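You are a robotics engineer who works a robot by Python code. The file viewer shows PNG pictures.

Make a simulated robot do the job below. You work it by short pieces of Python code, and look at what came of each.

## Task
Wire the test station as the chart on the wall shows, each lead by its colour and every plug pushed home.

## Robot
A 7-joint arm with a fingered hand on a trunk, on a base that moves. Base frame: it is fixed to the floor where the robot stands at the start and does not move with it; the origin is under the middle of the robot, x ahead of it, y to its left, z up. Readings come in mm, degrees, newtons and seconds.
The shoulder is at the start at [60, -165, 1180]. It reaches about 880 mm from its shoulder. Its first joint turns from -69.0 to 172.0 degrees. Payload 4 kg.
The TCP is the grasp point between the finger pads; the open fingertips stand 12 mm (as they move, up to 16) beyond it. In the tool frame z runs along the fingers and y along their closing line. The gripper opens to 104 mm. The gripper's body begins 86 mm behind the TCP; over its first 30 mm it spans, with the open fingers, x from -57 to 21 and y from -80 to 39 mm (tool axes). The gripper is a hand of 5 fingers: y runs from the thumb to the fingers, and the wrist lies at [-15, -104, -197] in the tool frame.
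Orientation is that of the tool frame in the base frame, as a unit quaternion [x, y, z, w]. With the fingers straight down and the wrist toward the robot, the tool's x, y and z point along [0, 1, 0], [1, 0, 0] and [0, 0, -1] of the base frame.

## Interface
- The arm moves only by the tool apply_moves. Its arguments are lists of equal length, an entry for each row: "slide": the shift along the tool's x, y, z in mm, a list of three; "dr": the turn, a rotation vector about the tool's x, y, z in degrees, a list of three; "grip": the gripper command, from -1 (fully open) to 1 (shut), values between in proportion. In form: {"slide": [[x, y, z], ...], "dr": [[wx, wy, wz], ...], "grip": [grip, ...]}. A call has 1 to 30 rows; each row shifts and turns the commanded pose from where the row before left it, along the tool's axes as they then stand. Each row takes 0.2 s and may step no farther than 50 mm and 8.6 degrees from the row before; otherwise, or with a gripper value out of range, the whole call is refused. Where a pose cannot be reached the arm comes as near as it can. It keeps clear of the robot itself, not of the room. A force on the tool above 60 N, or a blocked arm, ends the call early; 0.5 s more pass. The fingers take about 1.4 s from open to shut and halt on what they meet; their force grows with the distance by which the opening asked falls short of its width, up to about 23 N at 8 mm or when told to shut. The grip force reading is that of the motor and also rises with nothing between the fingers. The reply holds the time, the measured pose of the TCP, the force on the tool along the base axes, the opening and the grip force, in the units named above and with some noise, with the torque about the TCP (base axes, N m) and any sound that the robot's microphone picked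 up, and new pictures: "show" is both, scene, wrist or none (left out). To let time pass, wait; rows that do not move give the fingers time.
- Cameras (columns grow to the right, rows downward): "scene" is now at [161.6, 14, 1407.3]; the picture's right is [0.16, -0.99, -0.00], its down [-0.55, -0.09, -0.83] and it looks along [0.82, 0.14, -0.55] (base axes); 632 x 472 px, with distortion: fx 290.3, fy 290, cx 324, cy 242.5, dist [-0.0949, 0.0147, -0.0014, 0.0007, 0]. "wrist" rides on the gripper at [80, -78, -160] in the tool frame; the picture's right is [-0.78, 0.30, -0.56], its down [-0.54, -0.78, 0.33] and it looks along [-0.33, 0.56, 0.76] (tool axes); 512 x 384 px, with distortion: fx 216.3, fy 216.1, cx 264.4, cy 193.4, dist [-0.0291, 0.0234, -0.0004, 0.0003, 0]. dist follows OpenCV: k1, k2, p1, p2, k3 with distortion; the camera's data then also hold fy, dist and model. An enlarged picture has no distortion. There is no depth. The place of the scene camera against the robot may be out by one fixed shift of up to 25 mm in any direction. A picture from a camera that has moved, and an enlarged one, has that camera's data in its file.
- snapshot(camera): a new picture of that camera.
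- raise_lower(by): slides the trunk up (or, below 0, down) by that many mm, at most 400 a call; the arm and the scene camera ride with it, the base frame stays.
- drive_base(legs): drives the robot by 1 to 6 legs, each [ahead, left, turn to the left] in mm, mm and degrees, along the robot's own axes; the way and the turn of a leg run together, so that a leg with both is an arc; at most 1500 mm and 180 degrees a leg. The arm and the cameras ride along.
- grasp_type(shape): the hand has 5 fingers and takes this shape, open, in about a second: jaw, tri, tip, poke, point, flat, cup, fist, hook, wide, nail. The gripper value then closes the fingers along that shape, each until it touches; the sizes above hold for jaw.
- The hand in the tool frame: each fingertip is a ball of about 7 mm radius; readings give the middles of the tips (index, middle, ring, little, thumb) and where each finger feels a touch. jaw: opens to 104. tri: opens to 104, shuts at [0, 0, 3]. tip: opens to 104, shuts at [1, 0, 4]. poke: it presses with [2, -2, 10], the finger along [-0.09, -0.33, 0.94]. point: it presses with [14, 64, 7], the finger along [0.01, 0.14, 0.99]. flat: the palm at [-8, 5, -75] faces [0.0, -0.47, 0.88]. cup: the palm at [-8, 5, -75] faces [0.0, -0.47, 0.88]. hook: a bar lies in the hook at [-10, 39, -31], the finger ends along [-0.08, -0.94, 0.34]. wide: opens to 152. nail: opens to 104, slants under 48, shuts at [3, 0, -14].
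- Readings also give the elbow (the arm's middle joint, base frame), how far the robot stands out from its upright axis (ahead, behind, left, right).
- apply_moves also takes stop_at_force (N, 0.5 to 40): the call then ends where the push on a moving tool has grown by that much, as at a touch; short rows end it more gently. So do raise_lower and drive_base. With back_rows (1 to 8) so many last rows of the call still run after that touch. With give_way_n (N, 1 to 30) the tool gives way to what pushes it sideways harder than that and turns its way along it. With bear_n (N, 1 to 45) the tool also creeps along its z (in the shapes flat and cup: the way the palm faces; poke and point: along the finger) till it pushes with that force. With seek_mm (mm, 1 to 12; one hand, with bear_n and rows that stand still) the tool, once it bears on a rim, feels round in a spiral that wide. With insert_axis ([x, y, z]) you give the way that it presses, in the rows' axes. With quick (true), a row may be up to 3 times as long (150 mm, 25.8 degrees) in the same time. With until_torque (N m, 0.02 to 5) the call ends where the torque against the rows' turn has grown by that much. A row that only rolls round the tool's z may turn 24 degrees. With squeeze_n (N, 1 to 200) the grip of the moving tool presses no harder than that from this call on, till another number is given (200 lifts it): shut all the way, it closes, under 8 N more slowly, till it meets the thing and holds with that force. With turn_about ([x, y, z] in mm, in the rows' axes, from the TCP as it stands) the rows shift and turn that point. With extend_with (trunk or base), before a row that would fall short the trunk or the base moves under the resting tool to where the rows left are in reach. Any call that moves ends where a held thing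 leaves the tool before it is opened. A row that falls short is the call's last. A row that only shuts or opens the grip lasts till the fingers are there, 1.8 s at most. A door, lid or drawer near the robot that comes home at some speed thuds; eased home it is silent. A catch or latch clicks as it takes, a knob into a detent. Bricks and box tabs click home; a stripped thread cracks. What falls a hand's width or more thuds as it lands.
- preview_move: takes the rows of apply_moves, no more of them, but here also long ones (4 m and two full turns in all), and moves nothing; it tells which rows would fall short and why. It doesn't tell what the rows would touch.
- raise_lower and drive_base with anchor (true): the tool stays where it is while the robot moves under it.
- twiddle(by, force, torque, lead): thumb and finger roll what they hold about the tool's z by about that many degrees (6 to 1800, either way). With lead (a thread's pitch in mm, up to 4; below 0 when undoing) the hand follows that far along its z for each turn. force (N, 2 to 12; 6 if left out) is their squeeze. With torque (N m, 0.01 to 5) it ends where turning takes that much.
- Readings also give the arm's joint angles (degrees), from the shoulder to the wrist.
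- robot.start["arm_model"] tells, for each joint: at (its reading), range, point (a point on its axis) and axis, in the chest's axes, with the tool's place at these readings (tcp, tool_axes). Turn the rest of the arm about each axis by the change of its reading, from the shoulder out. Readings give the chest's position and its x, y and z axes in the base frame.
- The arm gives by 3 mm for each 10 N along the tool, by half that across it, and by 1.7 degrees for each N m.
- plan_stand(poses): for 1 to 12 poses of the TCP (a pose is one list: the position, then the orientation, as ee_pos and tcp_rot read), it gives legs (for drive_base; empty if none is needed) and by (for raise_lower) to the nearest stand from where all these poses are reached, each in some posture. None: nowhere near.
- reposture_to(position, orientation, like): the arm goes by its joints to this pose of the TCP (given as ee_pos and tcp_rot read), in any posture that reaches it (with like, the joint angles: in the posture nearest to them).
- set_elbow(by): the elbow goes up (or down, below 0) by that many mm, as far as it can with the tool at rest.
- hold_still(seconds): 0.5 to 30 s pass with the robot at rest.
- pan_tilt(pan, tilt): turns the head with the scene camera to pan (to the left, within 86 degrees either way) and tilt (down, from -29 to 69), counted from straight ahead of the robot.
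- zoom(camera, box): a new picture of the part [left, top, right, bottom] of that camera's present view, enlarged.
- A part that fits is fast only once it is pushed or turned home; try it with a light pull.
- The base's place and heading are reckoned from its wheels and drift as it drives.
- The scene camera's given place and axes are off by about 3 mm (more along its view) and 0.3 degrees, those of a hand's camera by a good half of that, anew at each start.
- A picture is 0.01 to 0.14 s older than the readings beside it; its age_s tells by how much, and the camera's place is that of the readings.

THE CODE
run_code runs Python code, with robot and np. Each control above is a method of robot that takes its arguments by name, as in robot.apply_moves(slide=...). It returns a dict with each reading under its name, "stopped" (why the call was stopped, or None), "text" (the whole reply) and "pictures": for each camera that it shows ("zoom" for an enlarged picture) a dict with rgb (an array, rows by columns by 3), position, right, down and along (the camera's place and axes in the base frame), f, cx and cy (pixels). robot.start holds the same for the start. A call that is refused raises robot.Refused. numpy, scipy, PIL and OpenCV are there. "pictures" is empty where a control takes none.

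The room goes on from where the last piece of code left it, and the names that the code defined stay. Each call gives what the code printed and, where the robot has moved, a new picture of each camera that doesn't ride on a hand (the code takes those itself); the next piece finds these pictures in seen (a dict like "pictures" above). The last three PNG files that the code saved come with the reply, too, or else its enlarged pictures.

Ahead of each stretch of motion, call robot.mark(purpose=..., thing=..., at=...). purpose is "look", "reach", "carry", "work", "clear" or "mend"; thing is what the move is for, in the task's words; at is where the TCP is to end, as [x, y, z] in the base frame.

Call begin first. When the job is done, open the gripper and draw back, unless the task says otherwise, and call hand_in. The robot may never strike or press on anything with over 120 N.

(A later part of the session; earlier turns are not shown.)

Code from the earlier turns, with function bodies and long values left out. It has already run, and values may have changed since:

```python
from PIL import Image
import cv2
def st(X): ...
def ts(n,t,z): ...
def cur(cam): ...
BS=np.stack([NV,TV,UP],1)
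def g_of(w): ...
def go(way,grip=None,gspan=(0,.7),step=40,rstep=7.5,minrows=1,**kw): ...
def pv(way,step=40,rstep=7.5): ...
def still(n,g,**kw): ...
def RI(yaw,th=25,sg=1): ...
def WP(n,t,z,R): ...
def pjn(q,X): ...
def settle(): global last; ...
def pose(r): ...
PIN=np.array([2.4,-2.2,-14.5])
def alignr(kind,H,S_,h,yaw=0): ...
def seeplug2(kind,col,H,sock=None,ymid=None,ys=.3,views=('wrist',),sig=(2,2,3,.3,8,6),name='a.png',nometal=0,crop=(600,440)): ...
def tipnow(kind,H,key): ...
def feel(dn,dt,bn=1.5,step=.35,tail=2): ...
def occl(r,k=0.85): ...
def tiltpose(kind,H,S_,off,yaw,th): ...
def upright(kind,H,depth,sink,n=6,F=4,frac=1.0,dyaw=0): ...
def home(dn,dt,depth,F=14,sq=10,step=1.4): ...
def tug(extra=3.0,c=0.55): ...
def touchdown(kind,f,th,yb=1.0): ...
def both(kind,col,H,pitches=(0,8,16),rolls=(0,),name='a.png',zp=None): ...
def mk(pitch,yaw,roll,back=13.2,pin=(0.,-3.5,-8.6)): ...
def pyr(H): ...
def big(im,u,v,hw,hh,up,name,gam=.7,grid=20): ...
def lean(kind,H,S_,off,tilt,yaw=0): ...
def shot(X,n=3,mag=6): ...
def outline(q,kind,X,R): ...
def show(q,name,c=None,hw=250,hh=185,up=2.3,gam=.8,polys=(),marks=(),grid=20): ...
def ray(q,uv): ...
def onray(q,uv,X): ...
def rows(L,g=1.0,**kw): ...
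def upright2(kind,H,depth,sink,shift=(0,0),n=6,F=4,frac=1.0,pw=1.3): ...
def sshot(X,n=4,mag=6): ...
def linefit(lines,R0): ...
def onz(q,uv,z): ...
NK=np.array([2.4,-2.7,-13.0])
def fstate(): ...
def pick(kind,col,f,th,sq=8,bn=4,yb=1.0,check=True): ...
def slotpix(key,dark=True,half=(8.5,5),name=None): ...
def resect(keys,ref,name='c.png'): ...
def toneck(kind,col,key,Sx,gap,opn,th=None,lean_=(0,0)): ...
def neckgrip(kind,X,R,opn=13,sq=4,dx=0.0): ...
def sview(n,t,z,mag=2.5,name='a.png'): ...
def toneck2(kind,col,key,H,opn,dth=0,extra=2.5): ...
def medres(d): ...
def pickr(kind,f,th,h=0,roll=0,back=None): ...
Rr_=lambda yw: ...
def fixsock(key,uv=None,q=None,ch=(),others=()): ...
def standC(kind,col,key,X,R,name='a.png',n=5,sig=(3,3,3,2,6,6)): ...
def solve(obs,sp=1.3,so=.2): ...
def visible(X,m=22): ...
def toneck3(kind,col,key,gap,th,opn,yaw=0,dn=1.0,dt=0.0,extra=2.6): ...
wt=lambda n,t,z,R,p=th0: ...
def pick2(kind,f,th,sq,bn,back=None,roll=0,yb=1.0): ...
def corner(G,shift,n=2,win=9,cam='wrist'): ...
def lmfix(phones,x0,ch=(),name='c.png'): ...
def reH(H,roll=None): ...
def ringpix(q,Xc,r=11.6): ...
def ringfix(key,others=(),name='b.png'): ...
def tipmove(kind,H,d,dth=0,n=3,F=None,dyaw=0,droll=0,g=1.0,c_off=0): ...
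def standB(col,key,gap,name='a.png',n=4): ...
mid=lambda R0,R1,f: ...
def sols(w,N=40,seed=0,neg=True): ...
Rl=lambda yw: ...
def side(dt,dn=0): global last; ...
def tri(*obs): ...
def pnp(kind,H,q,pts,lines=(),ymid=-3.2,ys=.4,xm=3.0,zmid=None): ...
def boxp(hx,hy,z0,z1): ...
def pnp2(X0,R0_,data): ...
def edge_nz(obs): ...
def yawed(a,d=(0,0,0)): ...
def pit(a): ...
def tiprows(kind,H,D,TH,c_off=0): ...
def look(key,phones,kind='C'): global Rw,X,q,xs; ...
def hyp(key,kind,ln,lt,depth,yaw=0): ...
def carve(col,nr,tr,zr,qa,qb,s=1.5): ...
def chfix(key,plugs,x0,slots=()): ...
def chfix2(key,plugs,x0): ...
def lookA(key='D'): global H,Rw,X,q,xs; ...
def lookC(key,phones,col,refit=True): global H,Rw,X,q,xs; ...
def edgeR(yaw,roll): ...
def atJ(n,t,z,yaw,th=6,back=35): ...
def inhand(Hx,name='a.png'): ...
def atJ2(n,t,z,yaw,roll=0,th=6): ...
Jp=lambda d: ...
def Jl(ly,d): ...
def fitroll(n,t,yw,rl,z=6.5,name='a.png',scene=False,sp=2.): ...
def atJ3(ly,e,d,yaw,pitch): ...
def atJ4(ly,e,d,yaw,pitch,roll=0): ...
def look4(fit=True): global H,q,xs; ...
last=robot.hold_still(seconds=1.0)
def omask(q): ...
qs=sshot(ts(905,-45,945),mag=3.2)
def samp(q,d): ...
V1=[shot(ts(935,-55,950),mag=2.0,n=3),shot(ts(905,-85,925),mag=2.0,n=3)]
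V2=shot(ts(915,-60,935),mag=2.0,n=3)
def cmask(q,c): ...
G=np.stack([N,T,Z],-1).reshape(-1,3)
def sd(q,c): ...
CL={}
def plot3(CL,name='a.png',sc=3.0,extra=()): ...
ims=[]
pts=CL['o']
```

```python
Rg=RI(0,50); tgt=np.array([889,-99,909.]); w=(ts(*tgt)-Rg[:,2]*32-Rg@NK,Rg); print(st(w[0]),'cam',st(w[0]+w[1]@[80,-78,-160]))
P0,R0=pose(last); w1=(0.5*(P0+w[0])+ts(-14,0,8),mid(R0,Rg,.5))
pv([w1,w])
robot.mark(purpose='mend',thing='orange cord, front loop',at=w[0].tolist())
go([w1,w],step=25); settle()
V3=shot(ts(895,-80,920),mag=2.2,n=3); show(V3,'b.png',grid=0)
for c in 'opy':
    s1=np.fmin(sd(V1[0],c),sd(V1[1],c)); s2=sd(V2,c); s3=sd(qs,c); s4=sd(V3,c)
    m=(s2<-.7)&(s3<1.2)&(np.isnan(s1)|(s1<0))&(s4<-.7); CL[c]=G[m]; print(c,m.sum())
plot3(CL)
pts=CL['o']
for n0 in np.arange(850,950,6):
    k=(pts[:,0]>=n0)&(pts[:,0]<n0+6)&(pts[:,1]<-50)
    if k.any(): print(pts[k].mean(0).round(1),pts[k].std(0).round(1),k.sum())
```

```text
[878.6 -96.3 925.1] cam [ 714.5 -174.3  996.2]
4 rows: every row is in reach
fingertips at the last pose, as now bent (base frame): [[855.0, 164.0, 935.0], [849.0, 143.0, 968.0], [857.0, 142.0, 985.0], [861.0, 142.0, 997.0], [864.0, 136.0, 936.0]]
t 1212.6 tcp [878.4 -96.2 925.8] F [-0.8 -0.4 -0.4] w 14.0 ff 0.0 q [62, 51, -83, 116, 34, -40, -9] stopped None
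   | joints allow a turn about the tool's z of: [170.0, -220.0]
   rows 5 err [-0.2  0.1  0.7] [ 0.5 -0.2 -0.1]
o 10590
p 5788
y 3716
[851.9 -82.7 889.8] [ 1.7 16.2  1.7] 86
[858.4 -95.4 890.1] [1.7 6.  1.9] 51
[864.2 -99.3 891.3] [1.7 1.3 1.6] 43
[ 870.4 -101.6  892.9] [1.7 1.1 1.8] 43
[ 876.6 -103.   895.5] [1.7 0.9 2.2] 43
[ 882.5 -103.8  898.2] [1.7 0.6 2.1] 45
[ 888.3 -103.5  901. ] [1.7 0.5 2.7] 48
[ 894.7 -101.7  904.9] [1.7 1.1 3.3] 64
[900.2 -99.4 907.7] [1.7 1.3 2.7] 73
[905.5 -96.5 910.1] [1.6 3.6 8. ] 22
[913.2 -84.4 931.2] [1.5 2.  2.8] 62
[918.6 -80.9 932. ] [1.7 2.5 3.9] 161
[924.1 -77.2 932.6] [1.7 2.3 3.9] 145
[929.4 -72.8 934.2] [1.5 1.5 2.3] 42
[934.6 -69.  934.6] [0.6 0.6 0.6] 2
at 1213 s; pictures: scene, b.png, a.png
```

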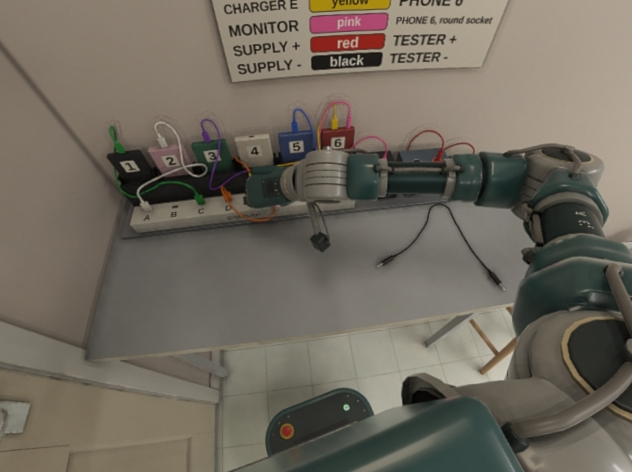

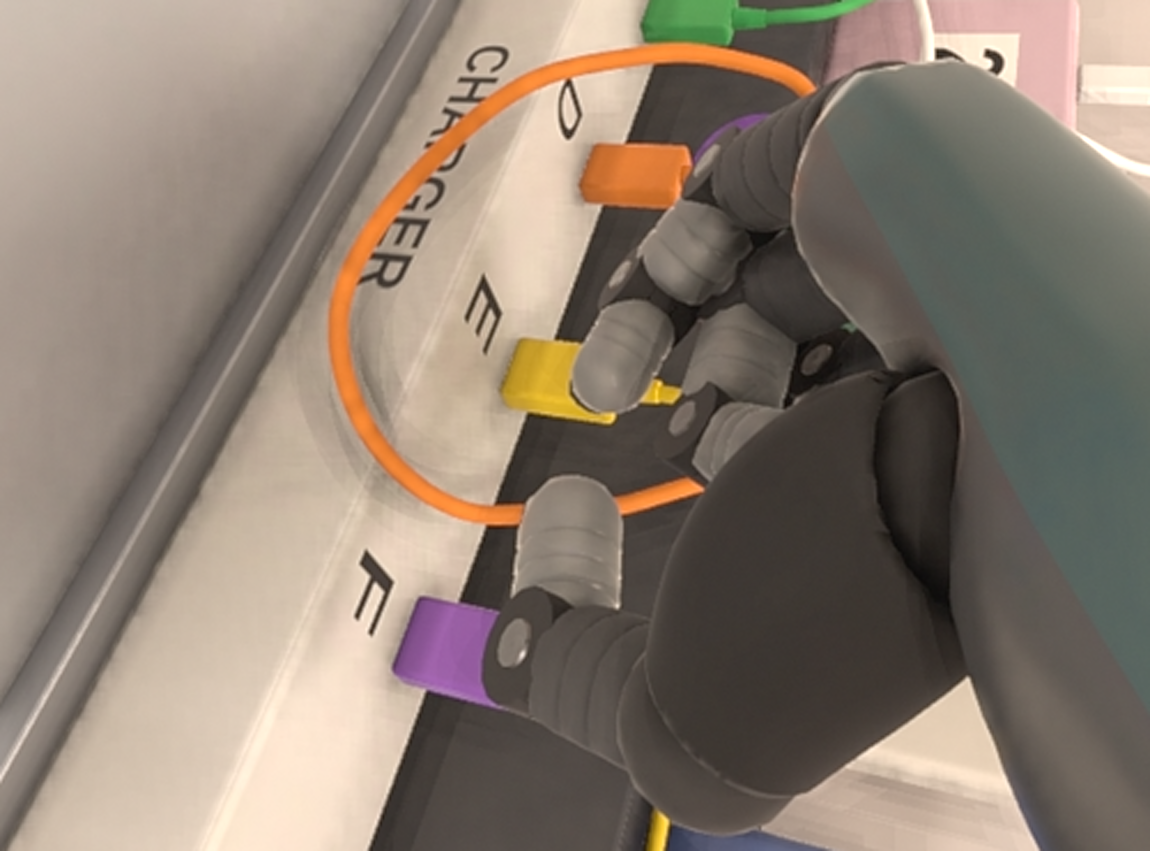

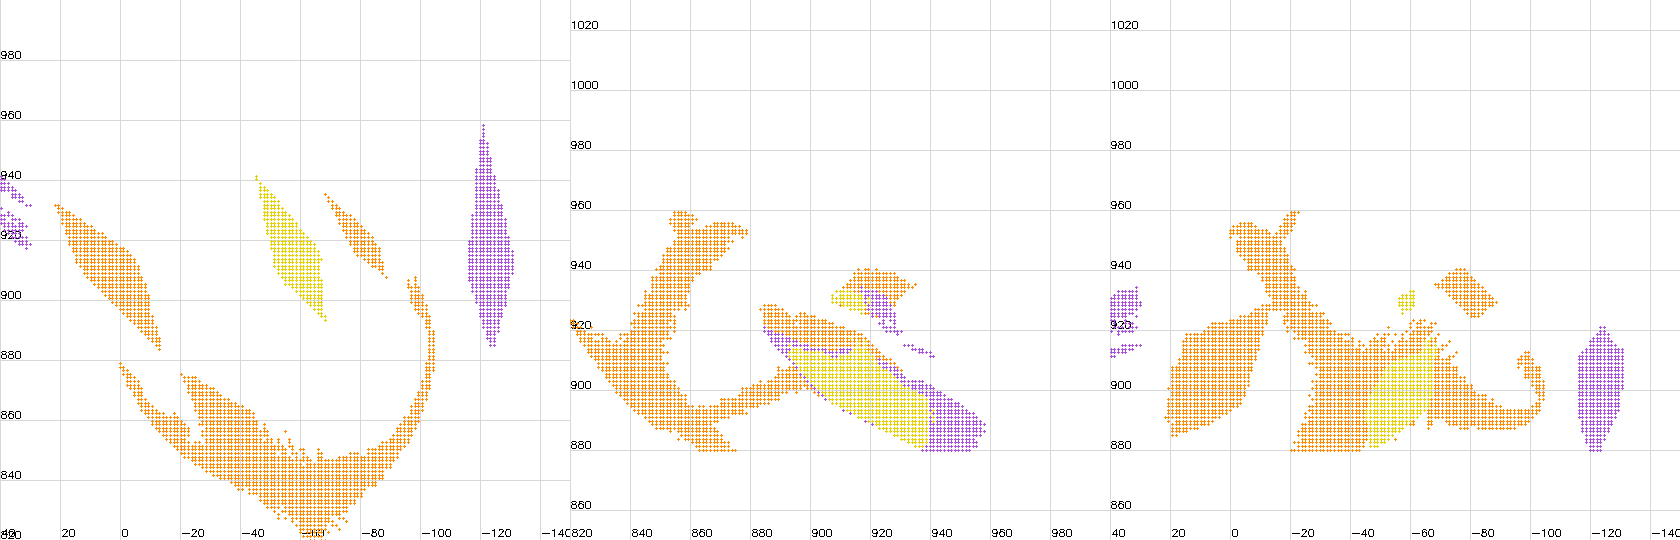

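```python
tgt=np.array([890.5,-102.8,902.6]); w=(ts(*tgt)-Rg@NK+Rg[:,1]*.8,Rg); P0,R0=pose(last)
w1=(w[0]-Rg[:,2]*12,Rg)
go([w1,w],step=12,stop_at_force=4); 
show(shot(ts(890,-103,903),mag=4,n=1),'a.png',grid=0)
still(1,1.0,squeeze_n=5); settle(); fstate()
show(shot(ts(890,-103,903),mag=4,n=1),'b.png',grid=0)
```

```text
t 1215.3 tcp [900.5 -97.4 894.3] F [-0.2  0.2  0.3] w 14.0 ff 0.0 q [62, 50, -86, 109, 34, -35, -11] stopped None
   | joints allow a turn about the tool's z of: [160.0, -220.0]
   rows 4 err [-0.2  1.9  0.1] [ 0.  -0.1  0.3]
t 1216.6 tcp [900.6 -97.5 894.4] F [-0.2  1.1  0.3] w 0.1 ff 2.9 q [62, 50, -86, 109, 34, -35, -11] stopped None
   | mean force: [-0.16, 0.09, 0.48]
   | touch: [[8.5, 0.3, -6.3], -, -, -, -]
   | joints allow a turn about the tool's z of: [160.0, -220.0]
['mean force: [0.33, 0.42, 0.29]'] touch [] tips [3.6, 5.1, -12.6] [2.6, -8.7, -15.4] w 0.1 ff 3.4
at 1217 s; pictures: scene, a.png, b.png
```

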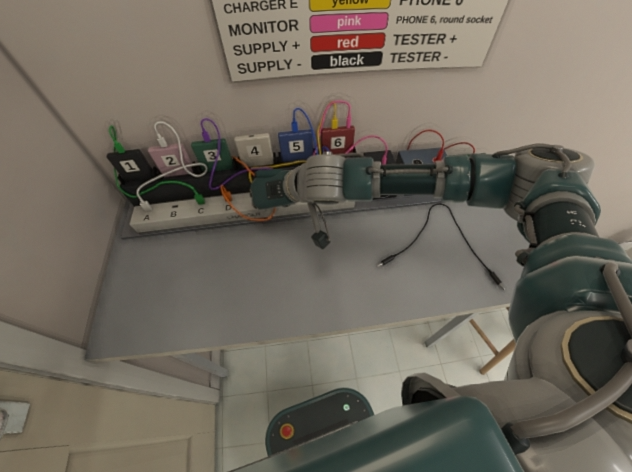

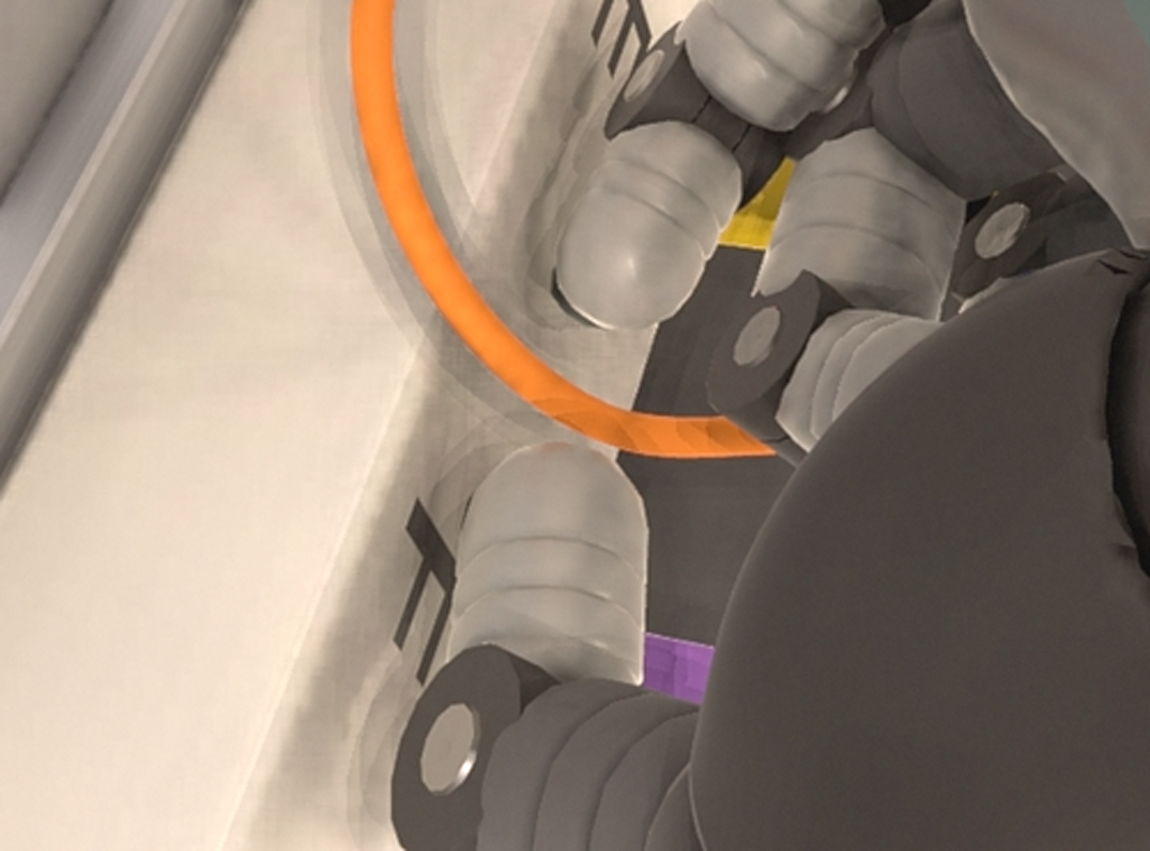

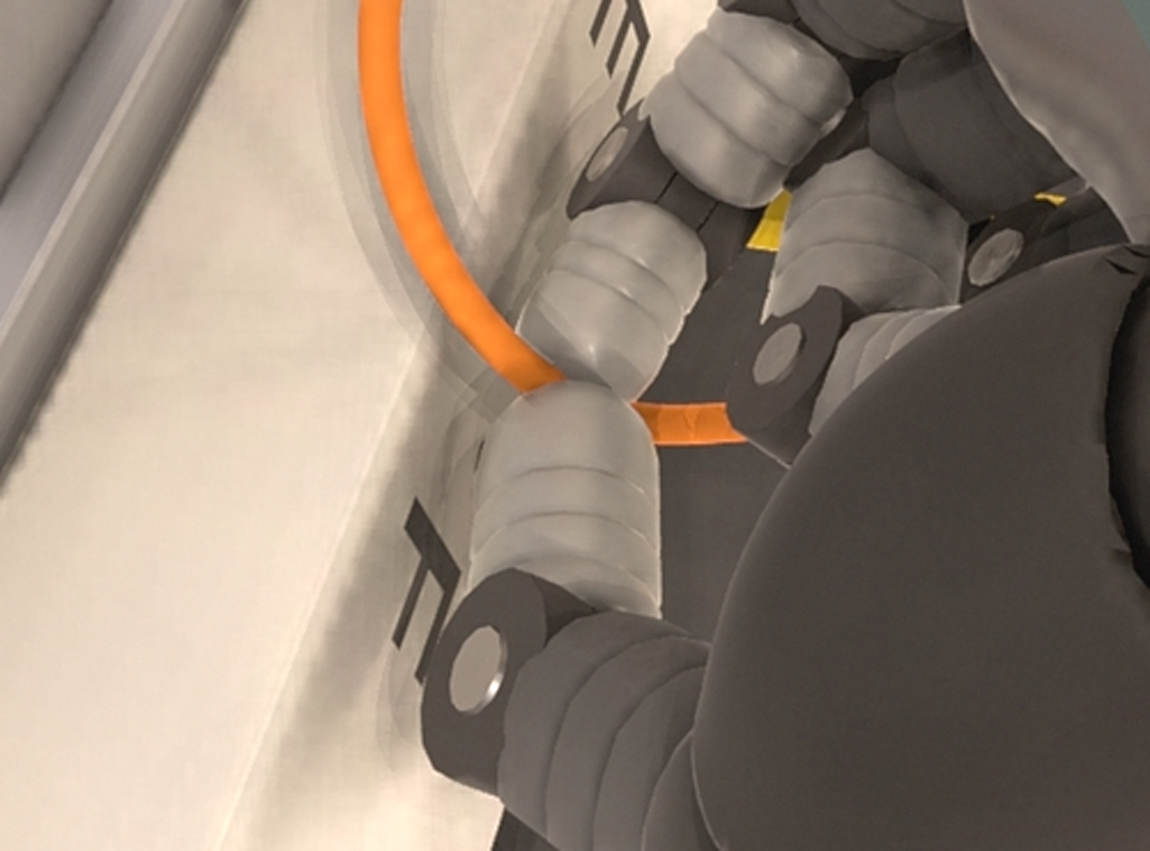

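```python
P,R=pose(last); print(st(P), last['gripper_width'], last.get('touch'))
q=shot(P+R@np.array([1.5,-2,-11.]),3,4); show(q,'a.png',hw=250,hh=185,grid=0)
sview(900,-60,930,3,'b.png')
Image.fromarray(cv2.resize(np.asarray(cur('wrist')['rgb']),None,fx=2,fy=2,interpolation=cv2.INTER_CUBIC)).save('c.png')
```

```text
[900.6 -97.4 894.4] 0.1 None
at 1217 s; pictures: a.png, b.png, c.png
```

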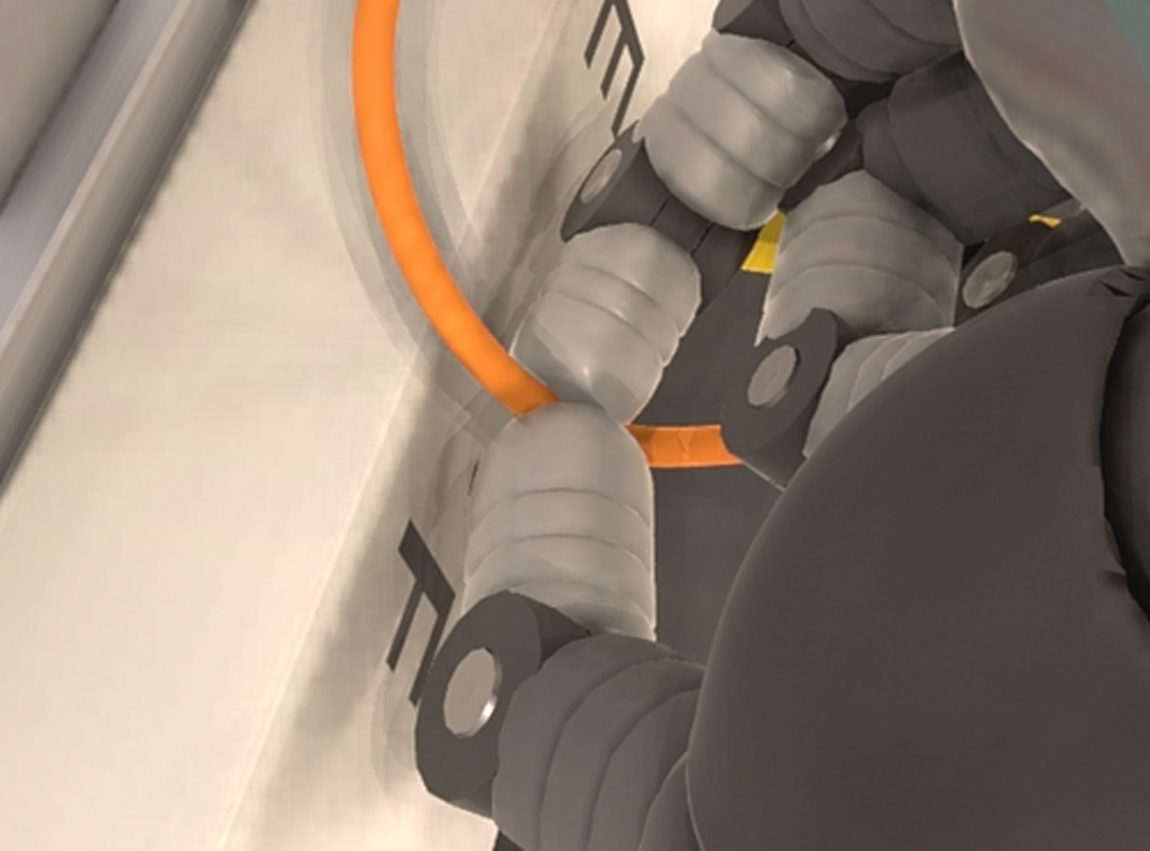

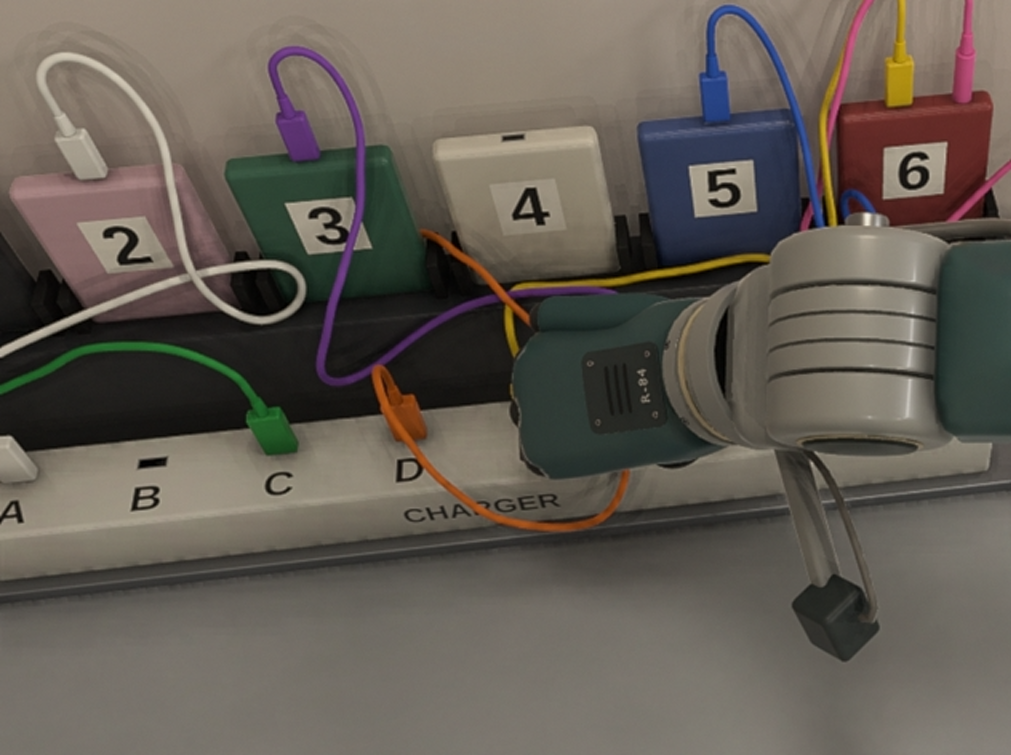

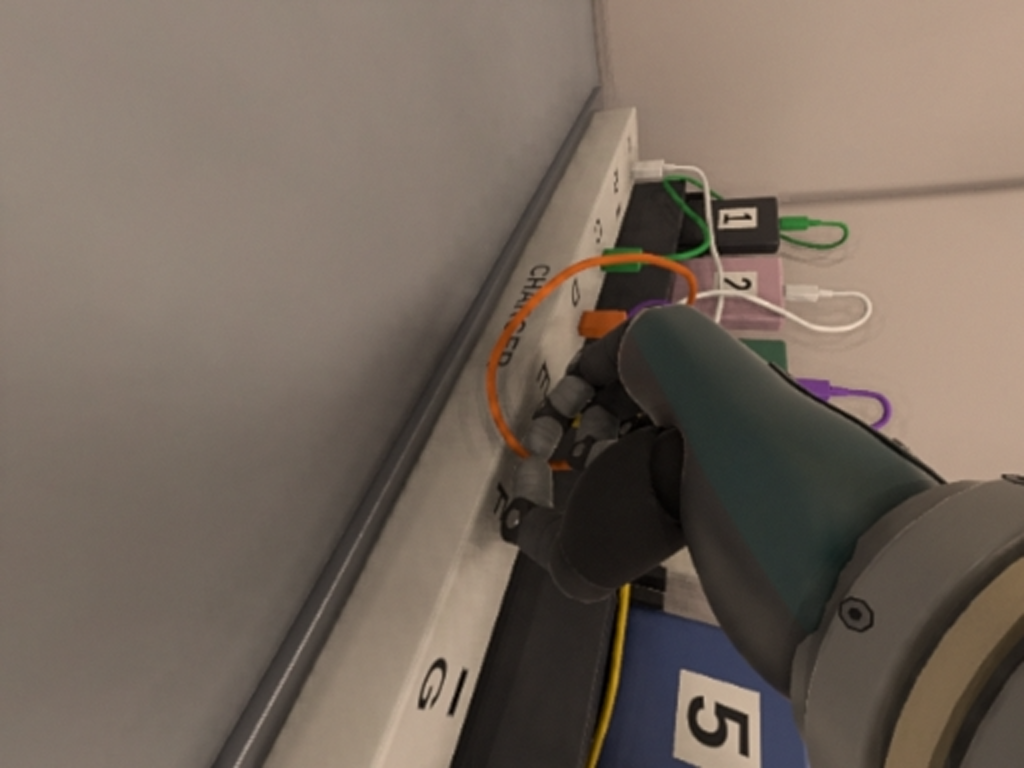

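```python
P,R=pose(last)
print(PIN)
robot.mark(purpose='mend',thing='orange lead',at=(P+BS@np.array([-20,5,12.])).tolist())
r=rows([(-4,1,4),(-7,2,4),(-9,2,4)],1.0,stop_at_force=3); fstate()
P,R=pose(last); print(st(P))
q=shot(P+R@np.array([1.5,-2,-11.]),3,4); show(q,'a.png',hw=250,hh=185,grid=0)
sview(900,-60,930,3,'b.png')
```

```text
[  2.4  -2.2 -14.5]
t 1218.7 tcp [880.6 -95.  905.5] F [0.2 0.  0.4] w 0.1 ff 3.9 q [62, 50, -85, 114, 32, -38, -9] stopped None
   | joints allow a turn about the tool's z of: [160.0, -220.0]
[] touch [] tips [3.6, 5.1, -12.6] [2.6, -8.7, -15.4] w 0.1 ff 3.9
[880.6 -95.  905.5]
at 1219 s; pictures: scene, a.png, b.png
```

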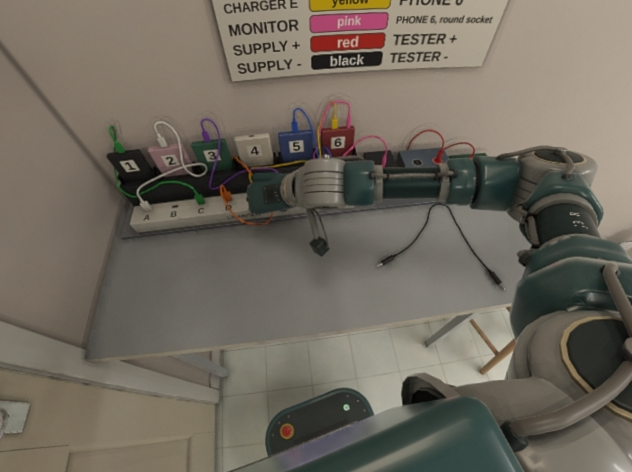

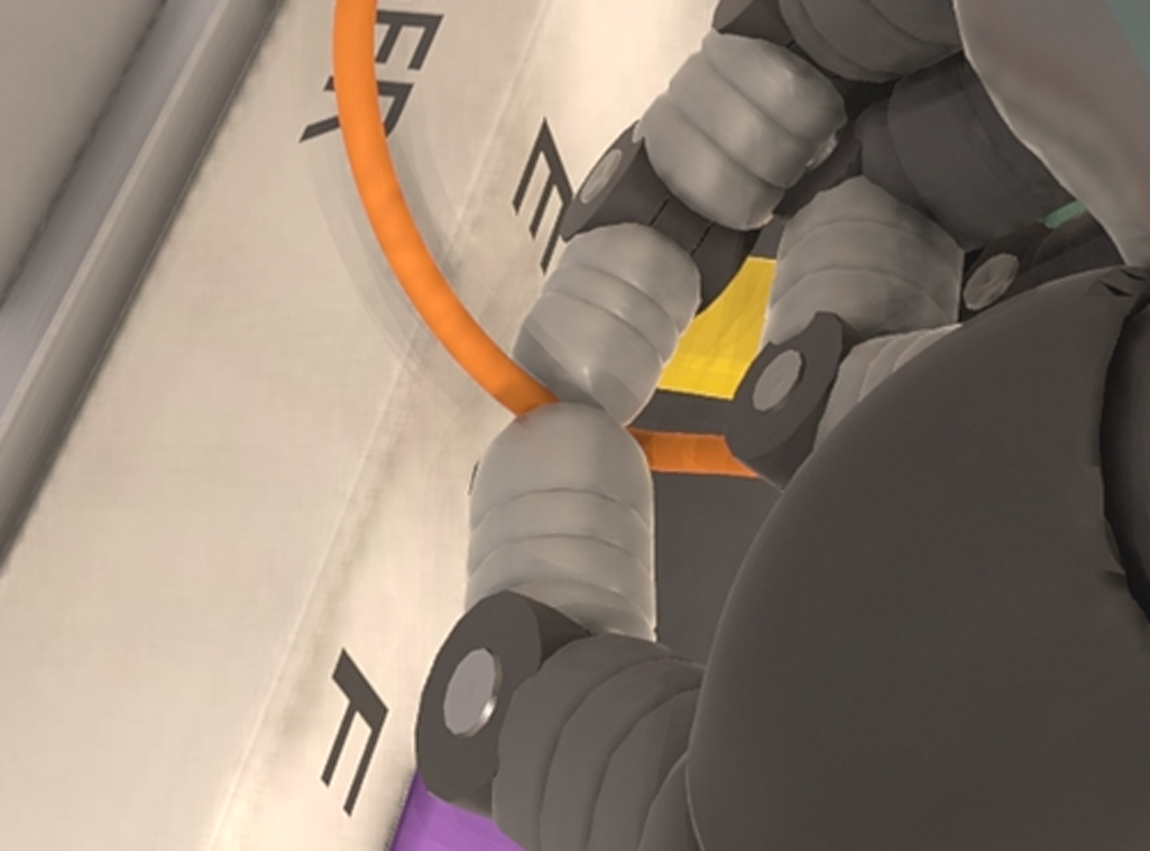

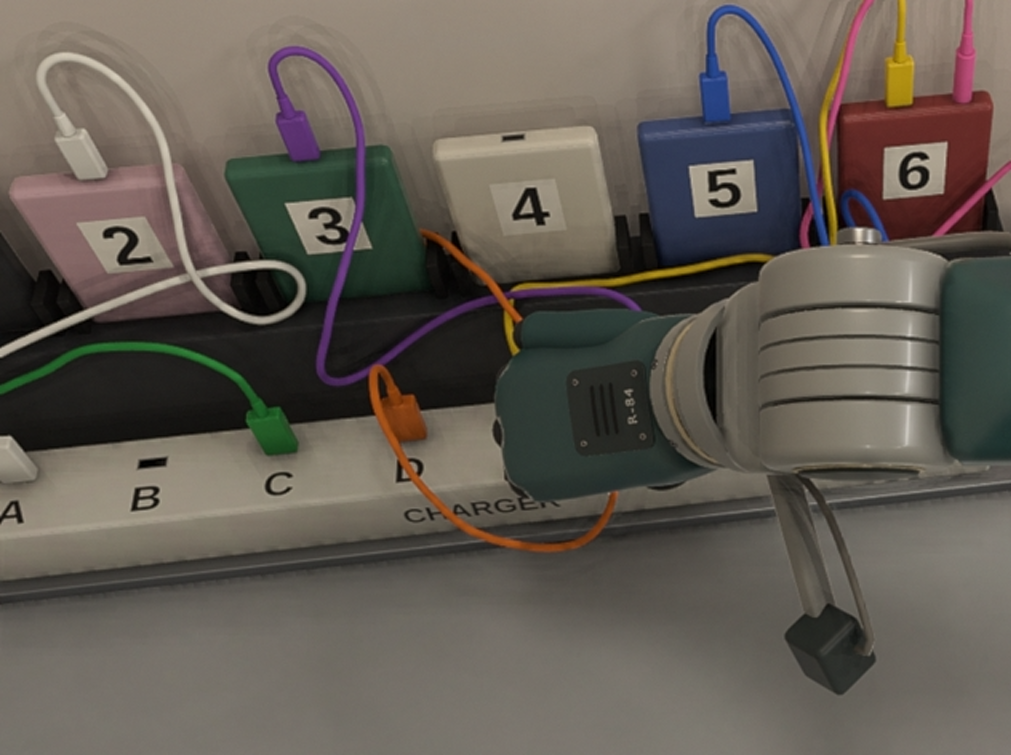

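```python
P,R=pose(last)
print(st(P+R@PIN))
robot.mark(purpose='mend',thing='orange lead',at=(P+BS@np.array([-40,16,12.])).tolist())
r=rows([(-8,3,2.5)]*5,1.0,stop_at_force=2.5); fstate()
P,R=pose(last); print(st(P+R@PIN))
sview(920,-50,940,3.5,'b.png')
q=shot(ts(930,-50,950),3,2.5); show(q,'a.png',hw=250,hh=185,grid=0)
```

```text
[869.5 -97.3 915. ]
t 1221.0 tcp [841.1 -78.1 919.4] F [ 1.6 -0.6  1.5] w 0.1 ff 5.1 q [59, 49, -83, 121, 27, -46, -4] stopped None
   | joints allow a turn about the tool's z of: [160.0, -230.0]
[] touch [] tips [3.6, 5.1, -12.6] [2.7, -8.2, -15.3] w 0.1 ff 5.1
[830.  -80.4 928.9]
at 1221 s; pictures: scene, b.png, a.png
```

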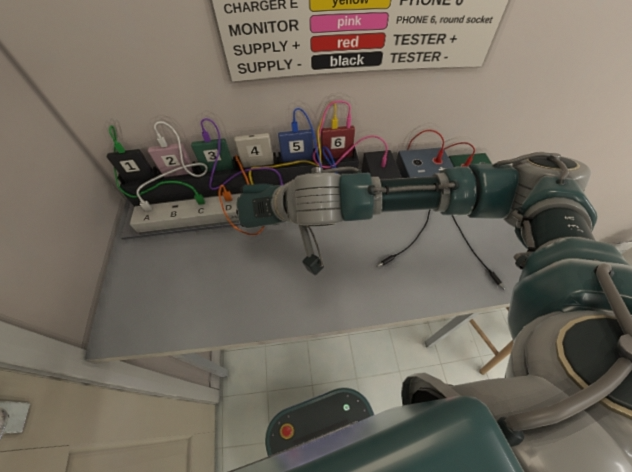

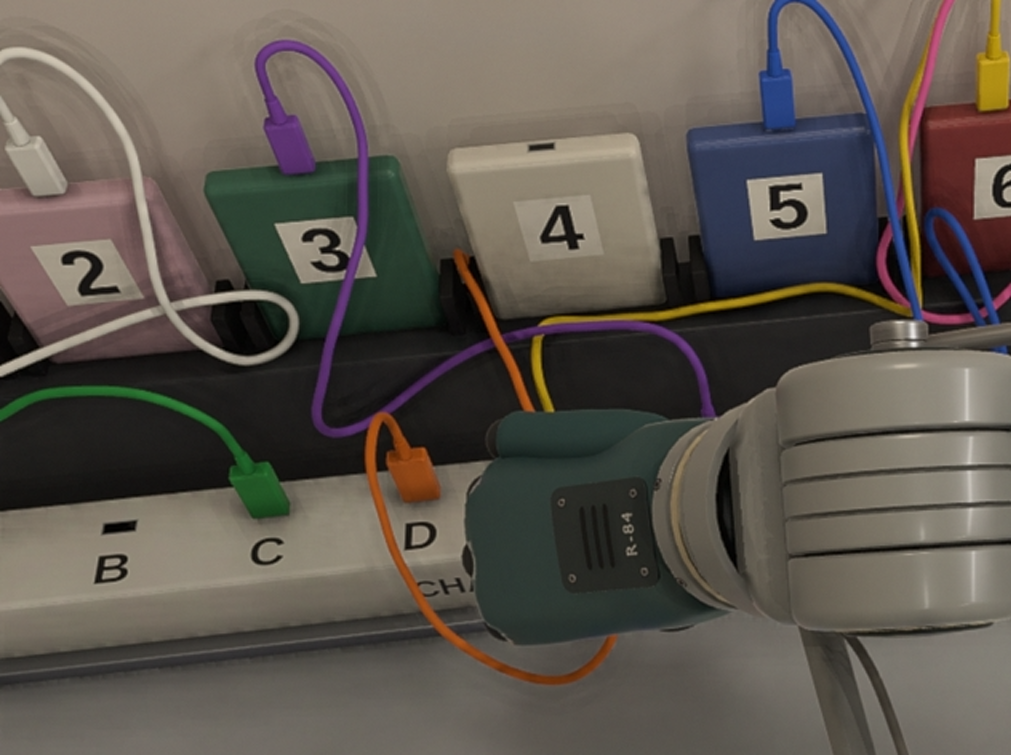

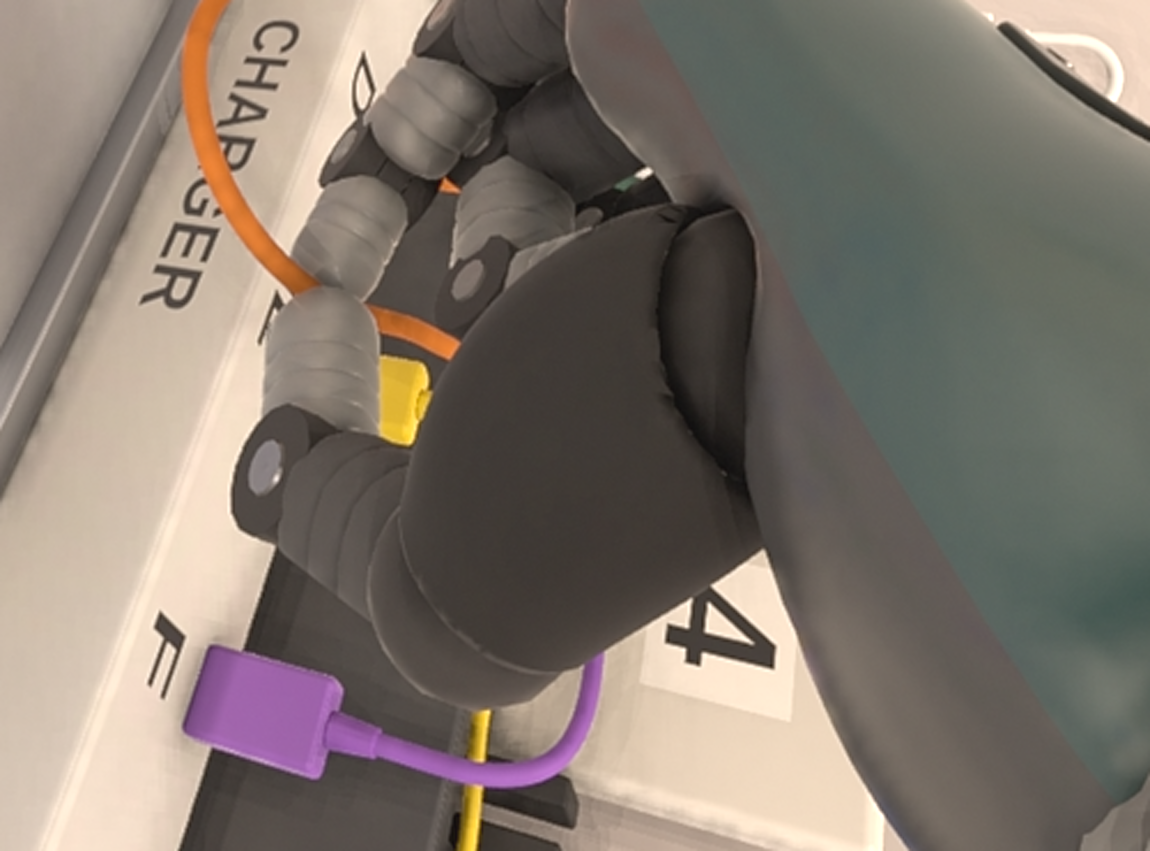

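```python
q=sshot(ts(975,-30,955),5,6); show(q,'a.png',hw=160,hh=120,up=3.5,grid=0,gam=.55)
settle(); print(last['text'])
```

```text
clock: 1221.5
ee_pos: [830.2, 159.8, 919.5]
tcp_rot: [-0.135, 0.93, 0.05, 0.339]
ft_force: [0.8, 1.1, -0.1]
mean force: [1.18, 0.77, 0.1]
ft_torque: [-0.03, -0.03, 0.02]
gripper_width: 0.1
finger_force: 4.9
shape: nail
fingertips: [[3.6, 5.1, -12.6], [-9.4, -3.0, -56.5], [-24.6, -4.5, -64.5], [-36.3, -5.4, -70.1], [2.7, -8.2, -15.3]]
joint angles: [59.4, 49.4, -82.9, 121.2, 26.6, -45.8, -3.7]
elbow: [782.7, -290.2, 1110.1]
trunk travel left (down, up): [-724.0, 186.0]
robot x, y, heading: [357.7, -54.8, 28.4]
stands out: [540.0, 240.0, 240.0, 480.0]
chest position: [357.5, -56.4, 1229.7]
chest axes: [[0.8799, 0.4752, -0.0024], [-0.4752, 0.8799, 0.0025], [0.0033, -0.001, 1.0]]
head pan, tilt: [-20.1, 58.0]
at 1222 s; pictures: scene, a.png
```

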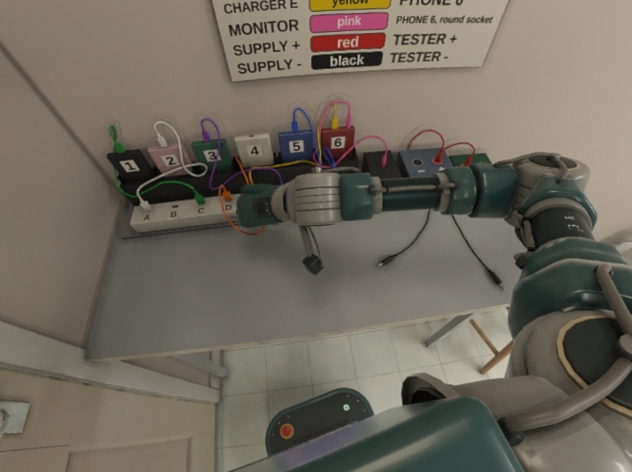

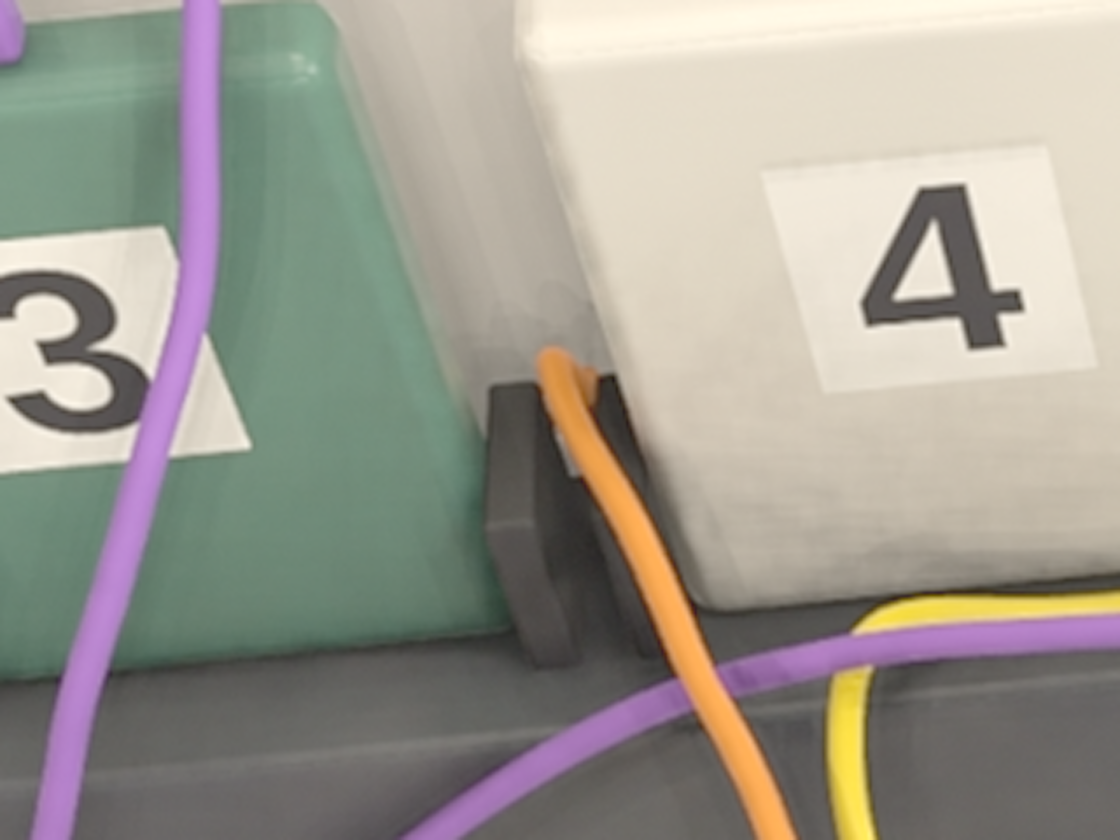

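```python
P,R=pose(last)
print(BS.T@R)
P1=P-R[:,2]*55+BS@np.array([-15,-10,0.])
robot.mark(purpose='clear',thing='orange lead',at=P1.tolist())
r=rows([(2,0,-3),(1,0,-4)],1.0)
still(3,g_of(16))
go([(P1,R)],step=18)
P,R=pose(last); print(st(P+R@PIN))
sview(900,-50,930,3.5,'b.png')
q=shot(ts(900,-50,930),3,2.0); show(q,'a.png',hw=250,hh=185,grid=0)
```

```text
[[-0.8 -0.   0.6]
 [-0.   1.   0. ]
 [-0.6 -0.  -0.8]]
t 1222.2 tcp [843.8 -77.9 910.7] F [ 0.9  0.1 -0.3] w 0.1 ff 4.9 q [59, 49, -83, 120, 26, -45, -4] stopped None
   | joints allow a turn about the tool's z of: [160.0, -230.0]
t 1223.6 tcp [843.8 -78.1 910.9] F [-0.3  0.4 -0.5] w 16.2 ff 0.1 q [59, 49, -83, 120, 26, -45, -4] stopped None
   | mean force: [0.12, 0.07, 0.27]
   | joints allow a turn about the tool's z of: [160.0, -230.0]
t 1225.0 tcp [789.4 -90.2 963.7] F [ 0.5 -0.6 -0.5] w 16.2 ff 0.1 q [61, 53, -81, 134, 29, -55, -1] stopped None
   | joints allow a turn about the tool's z of: [160.0, -240.0]
   rows 5 err [-1.3 -2.   2.2] [-0.4  0.5  0.1]
[778.3 -92.4 973.4]
at 1225 s; pictures: scene, b.png, a.png
```

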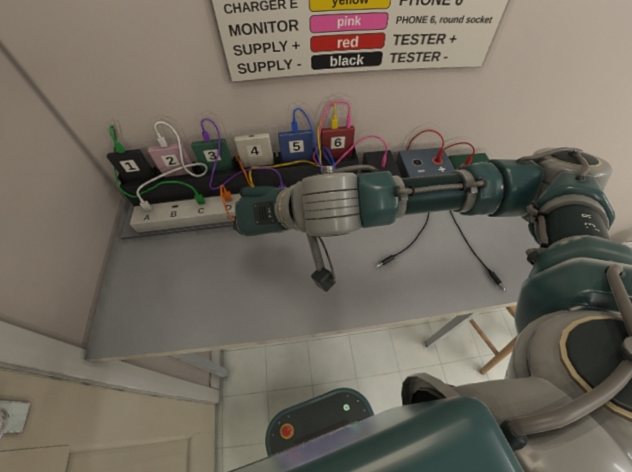

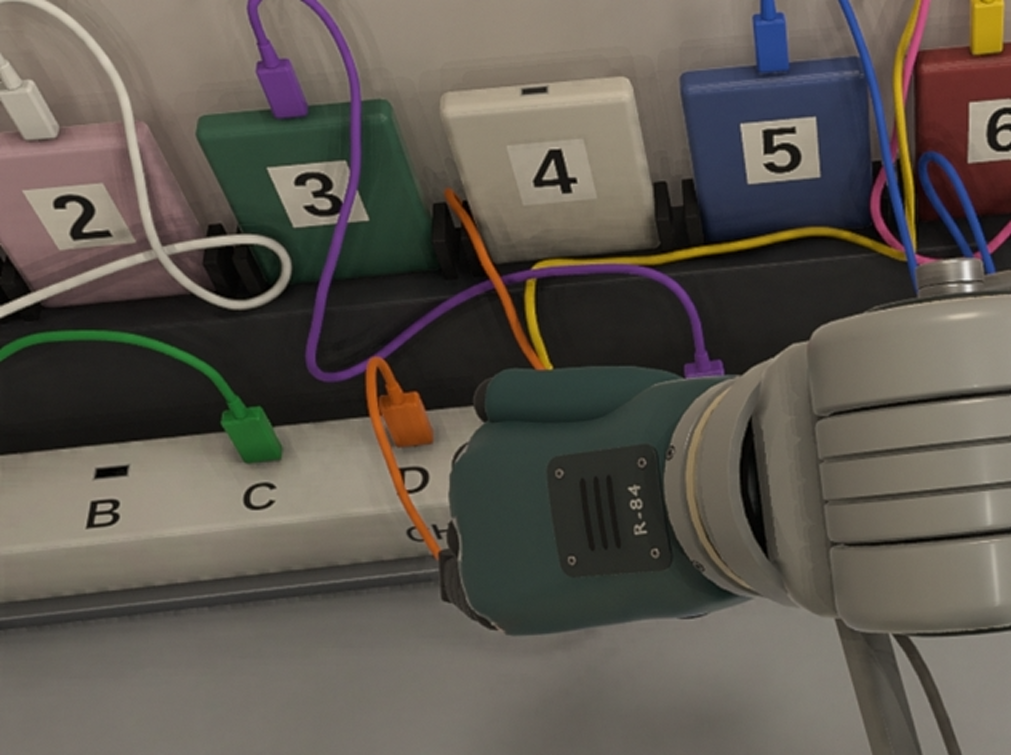

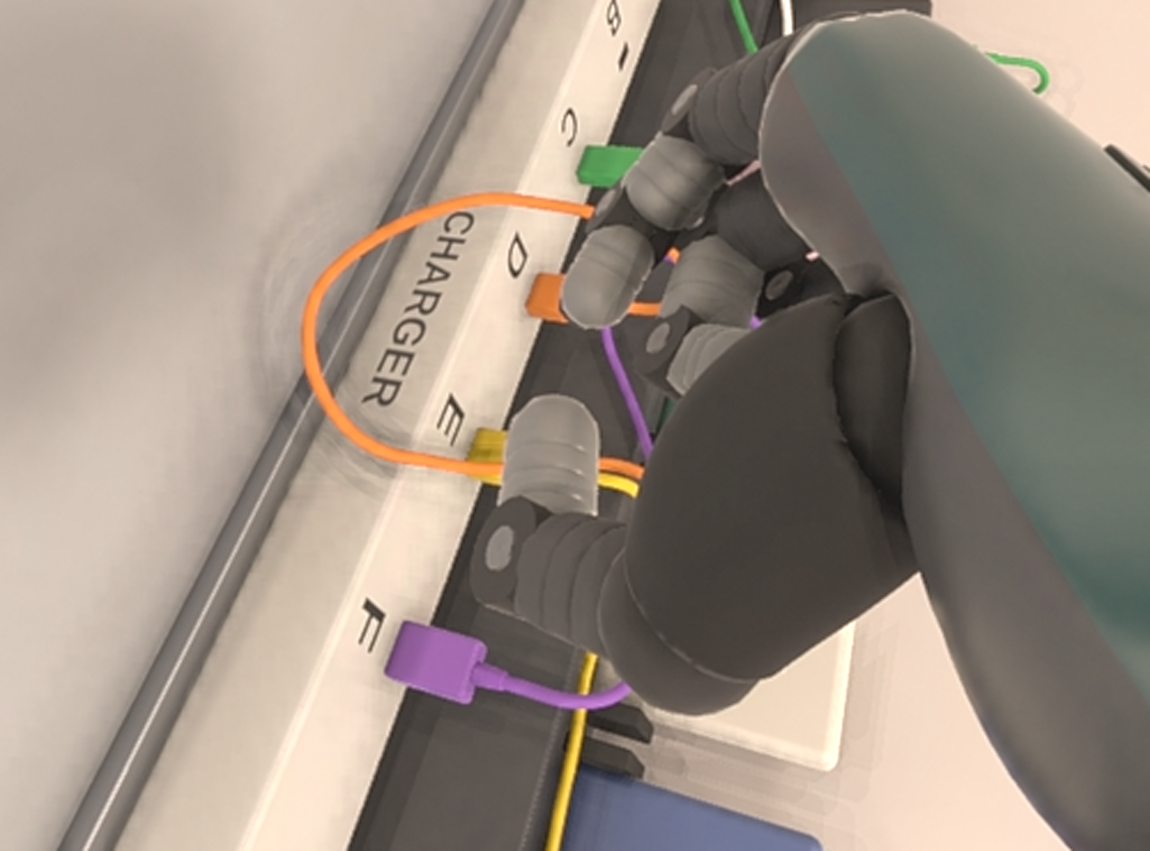

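```python
qa=shot(ts(885,-60,915),4,3.5)
mk_=[ts(878,t,893.5) for t in range(-100,0,10)]
show(qa,'a.png',hw=250,hh=185,grid=20,marks=mk_)
print(st(qa['position']),qa['f'],np.asarray(qa['rgb']).shape)
qa2=shot(ts(900,-60,925),4,2.0)
```

```text
[ 626.8 -171.4 1034.8] 750.2 (384, 512, 3)
at 1225 s; pictures: a.png
```

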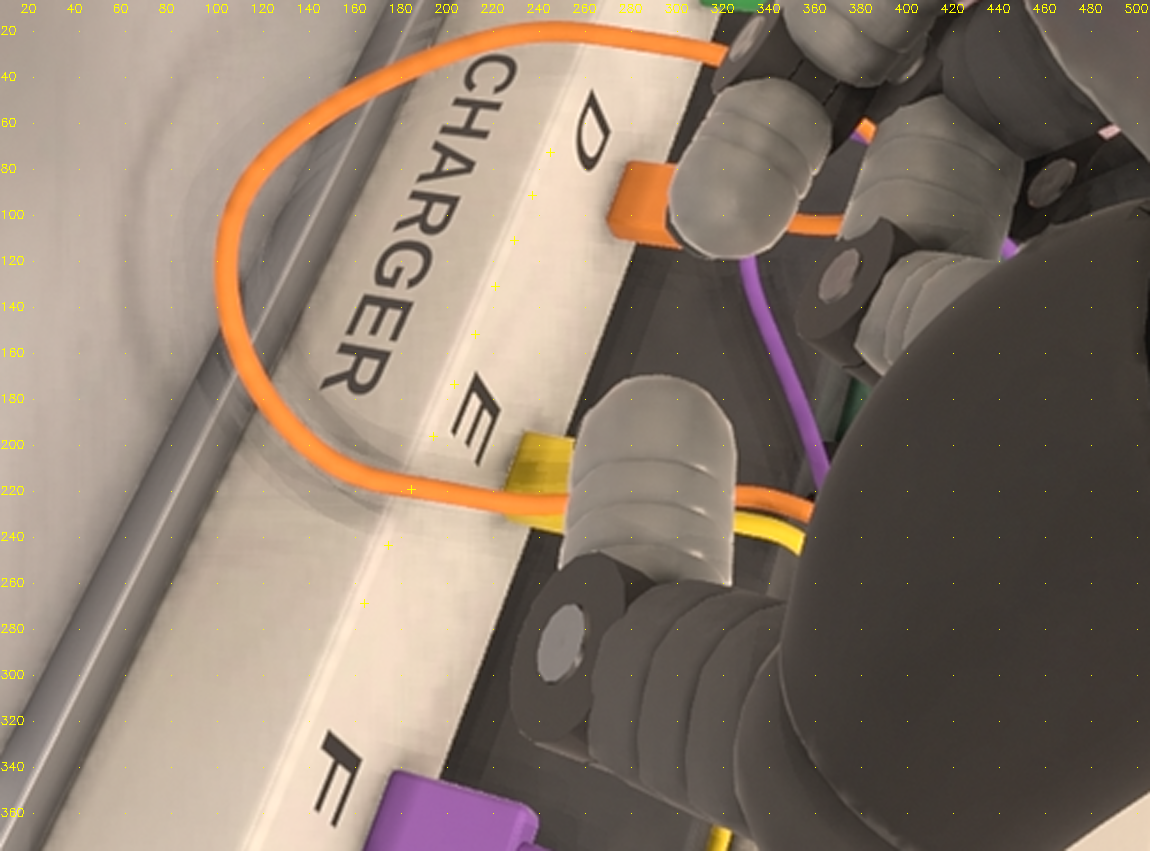

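```python
Rg=RI(0,50)
w=[WP(815,-150,945,Rg)]
robot.mark(purpose='look',thing='orange lead',at=w[-1][0].tolist())
go(w,step=25)
qb=shot(ts(885,-65,915),4,2.5); show(qb,'a.png',hw=250,hh=185,grid=20)
qs=sshot(ts(890,-55,920),4,5); show(qs,'b.png',hw=250,hh=185,grid=20)
```

```text
t 1226.2 tcp [ 826.8 -147.5  933.4] F [0.6 0.9 0.2] w 16.2 ff 0.1 q [58, 63, -81, 128, 31, -40, -7] stopped None
   | joints allow a turn about the tool's z of: [190.0, -230.0]
   rows 3 err [ 0.6  0.3 -2.1] [ 0.1 -0.1 -0.3]
at 1226 s; pictures: scene, a.png, b.png
```

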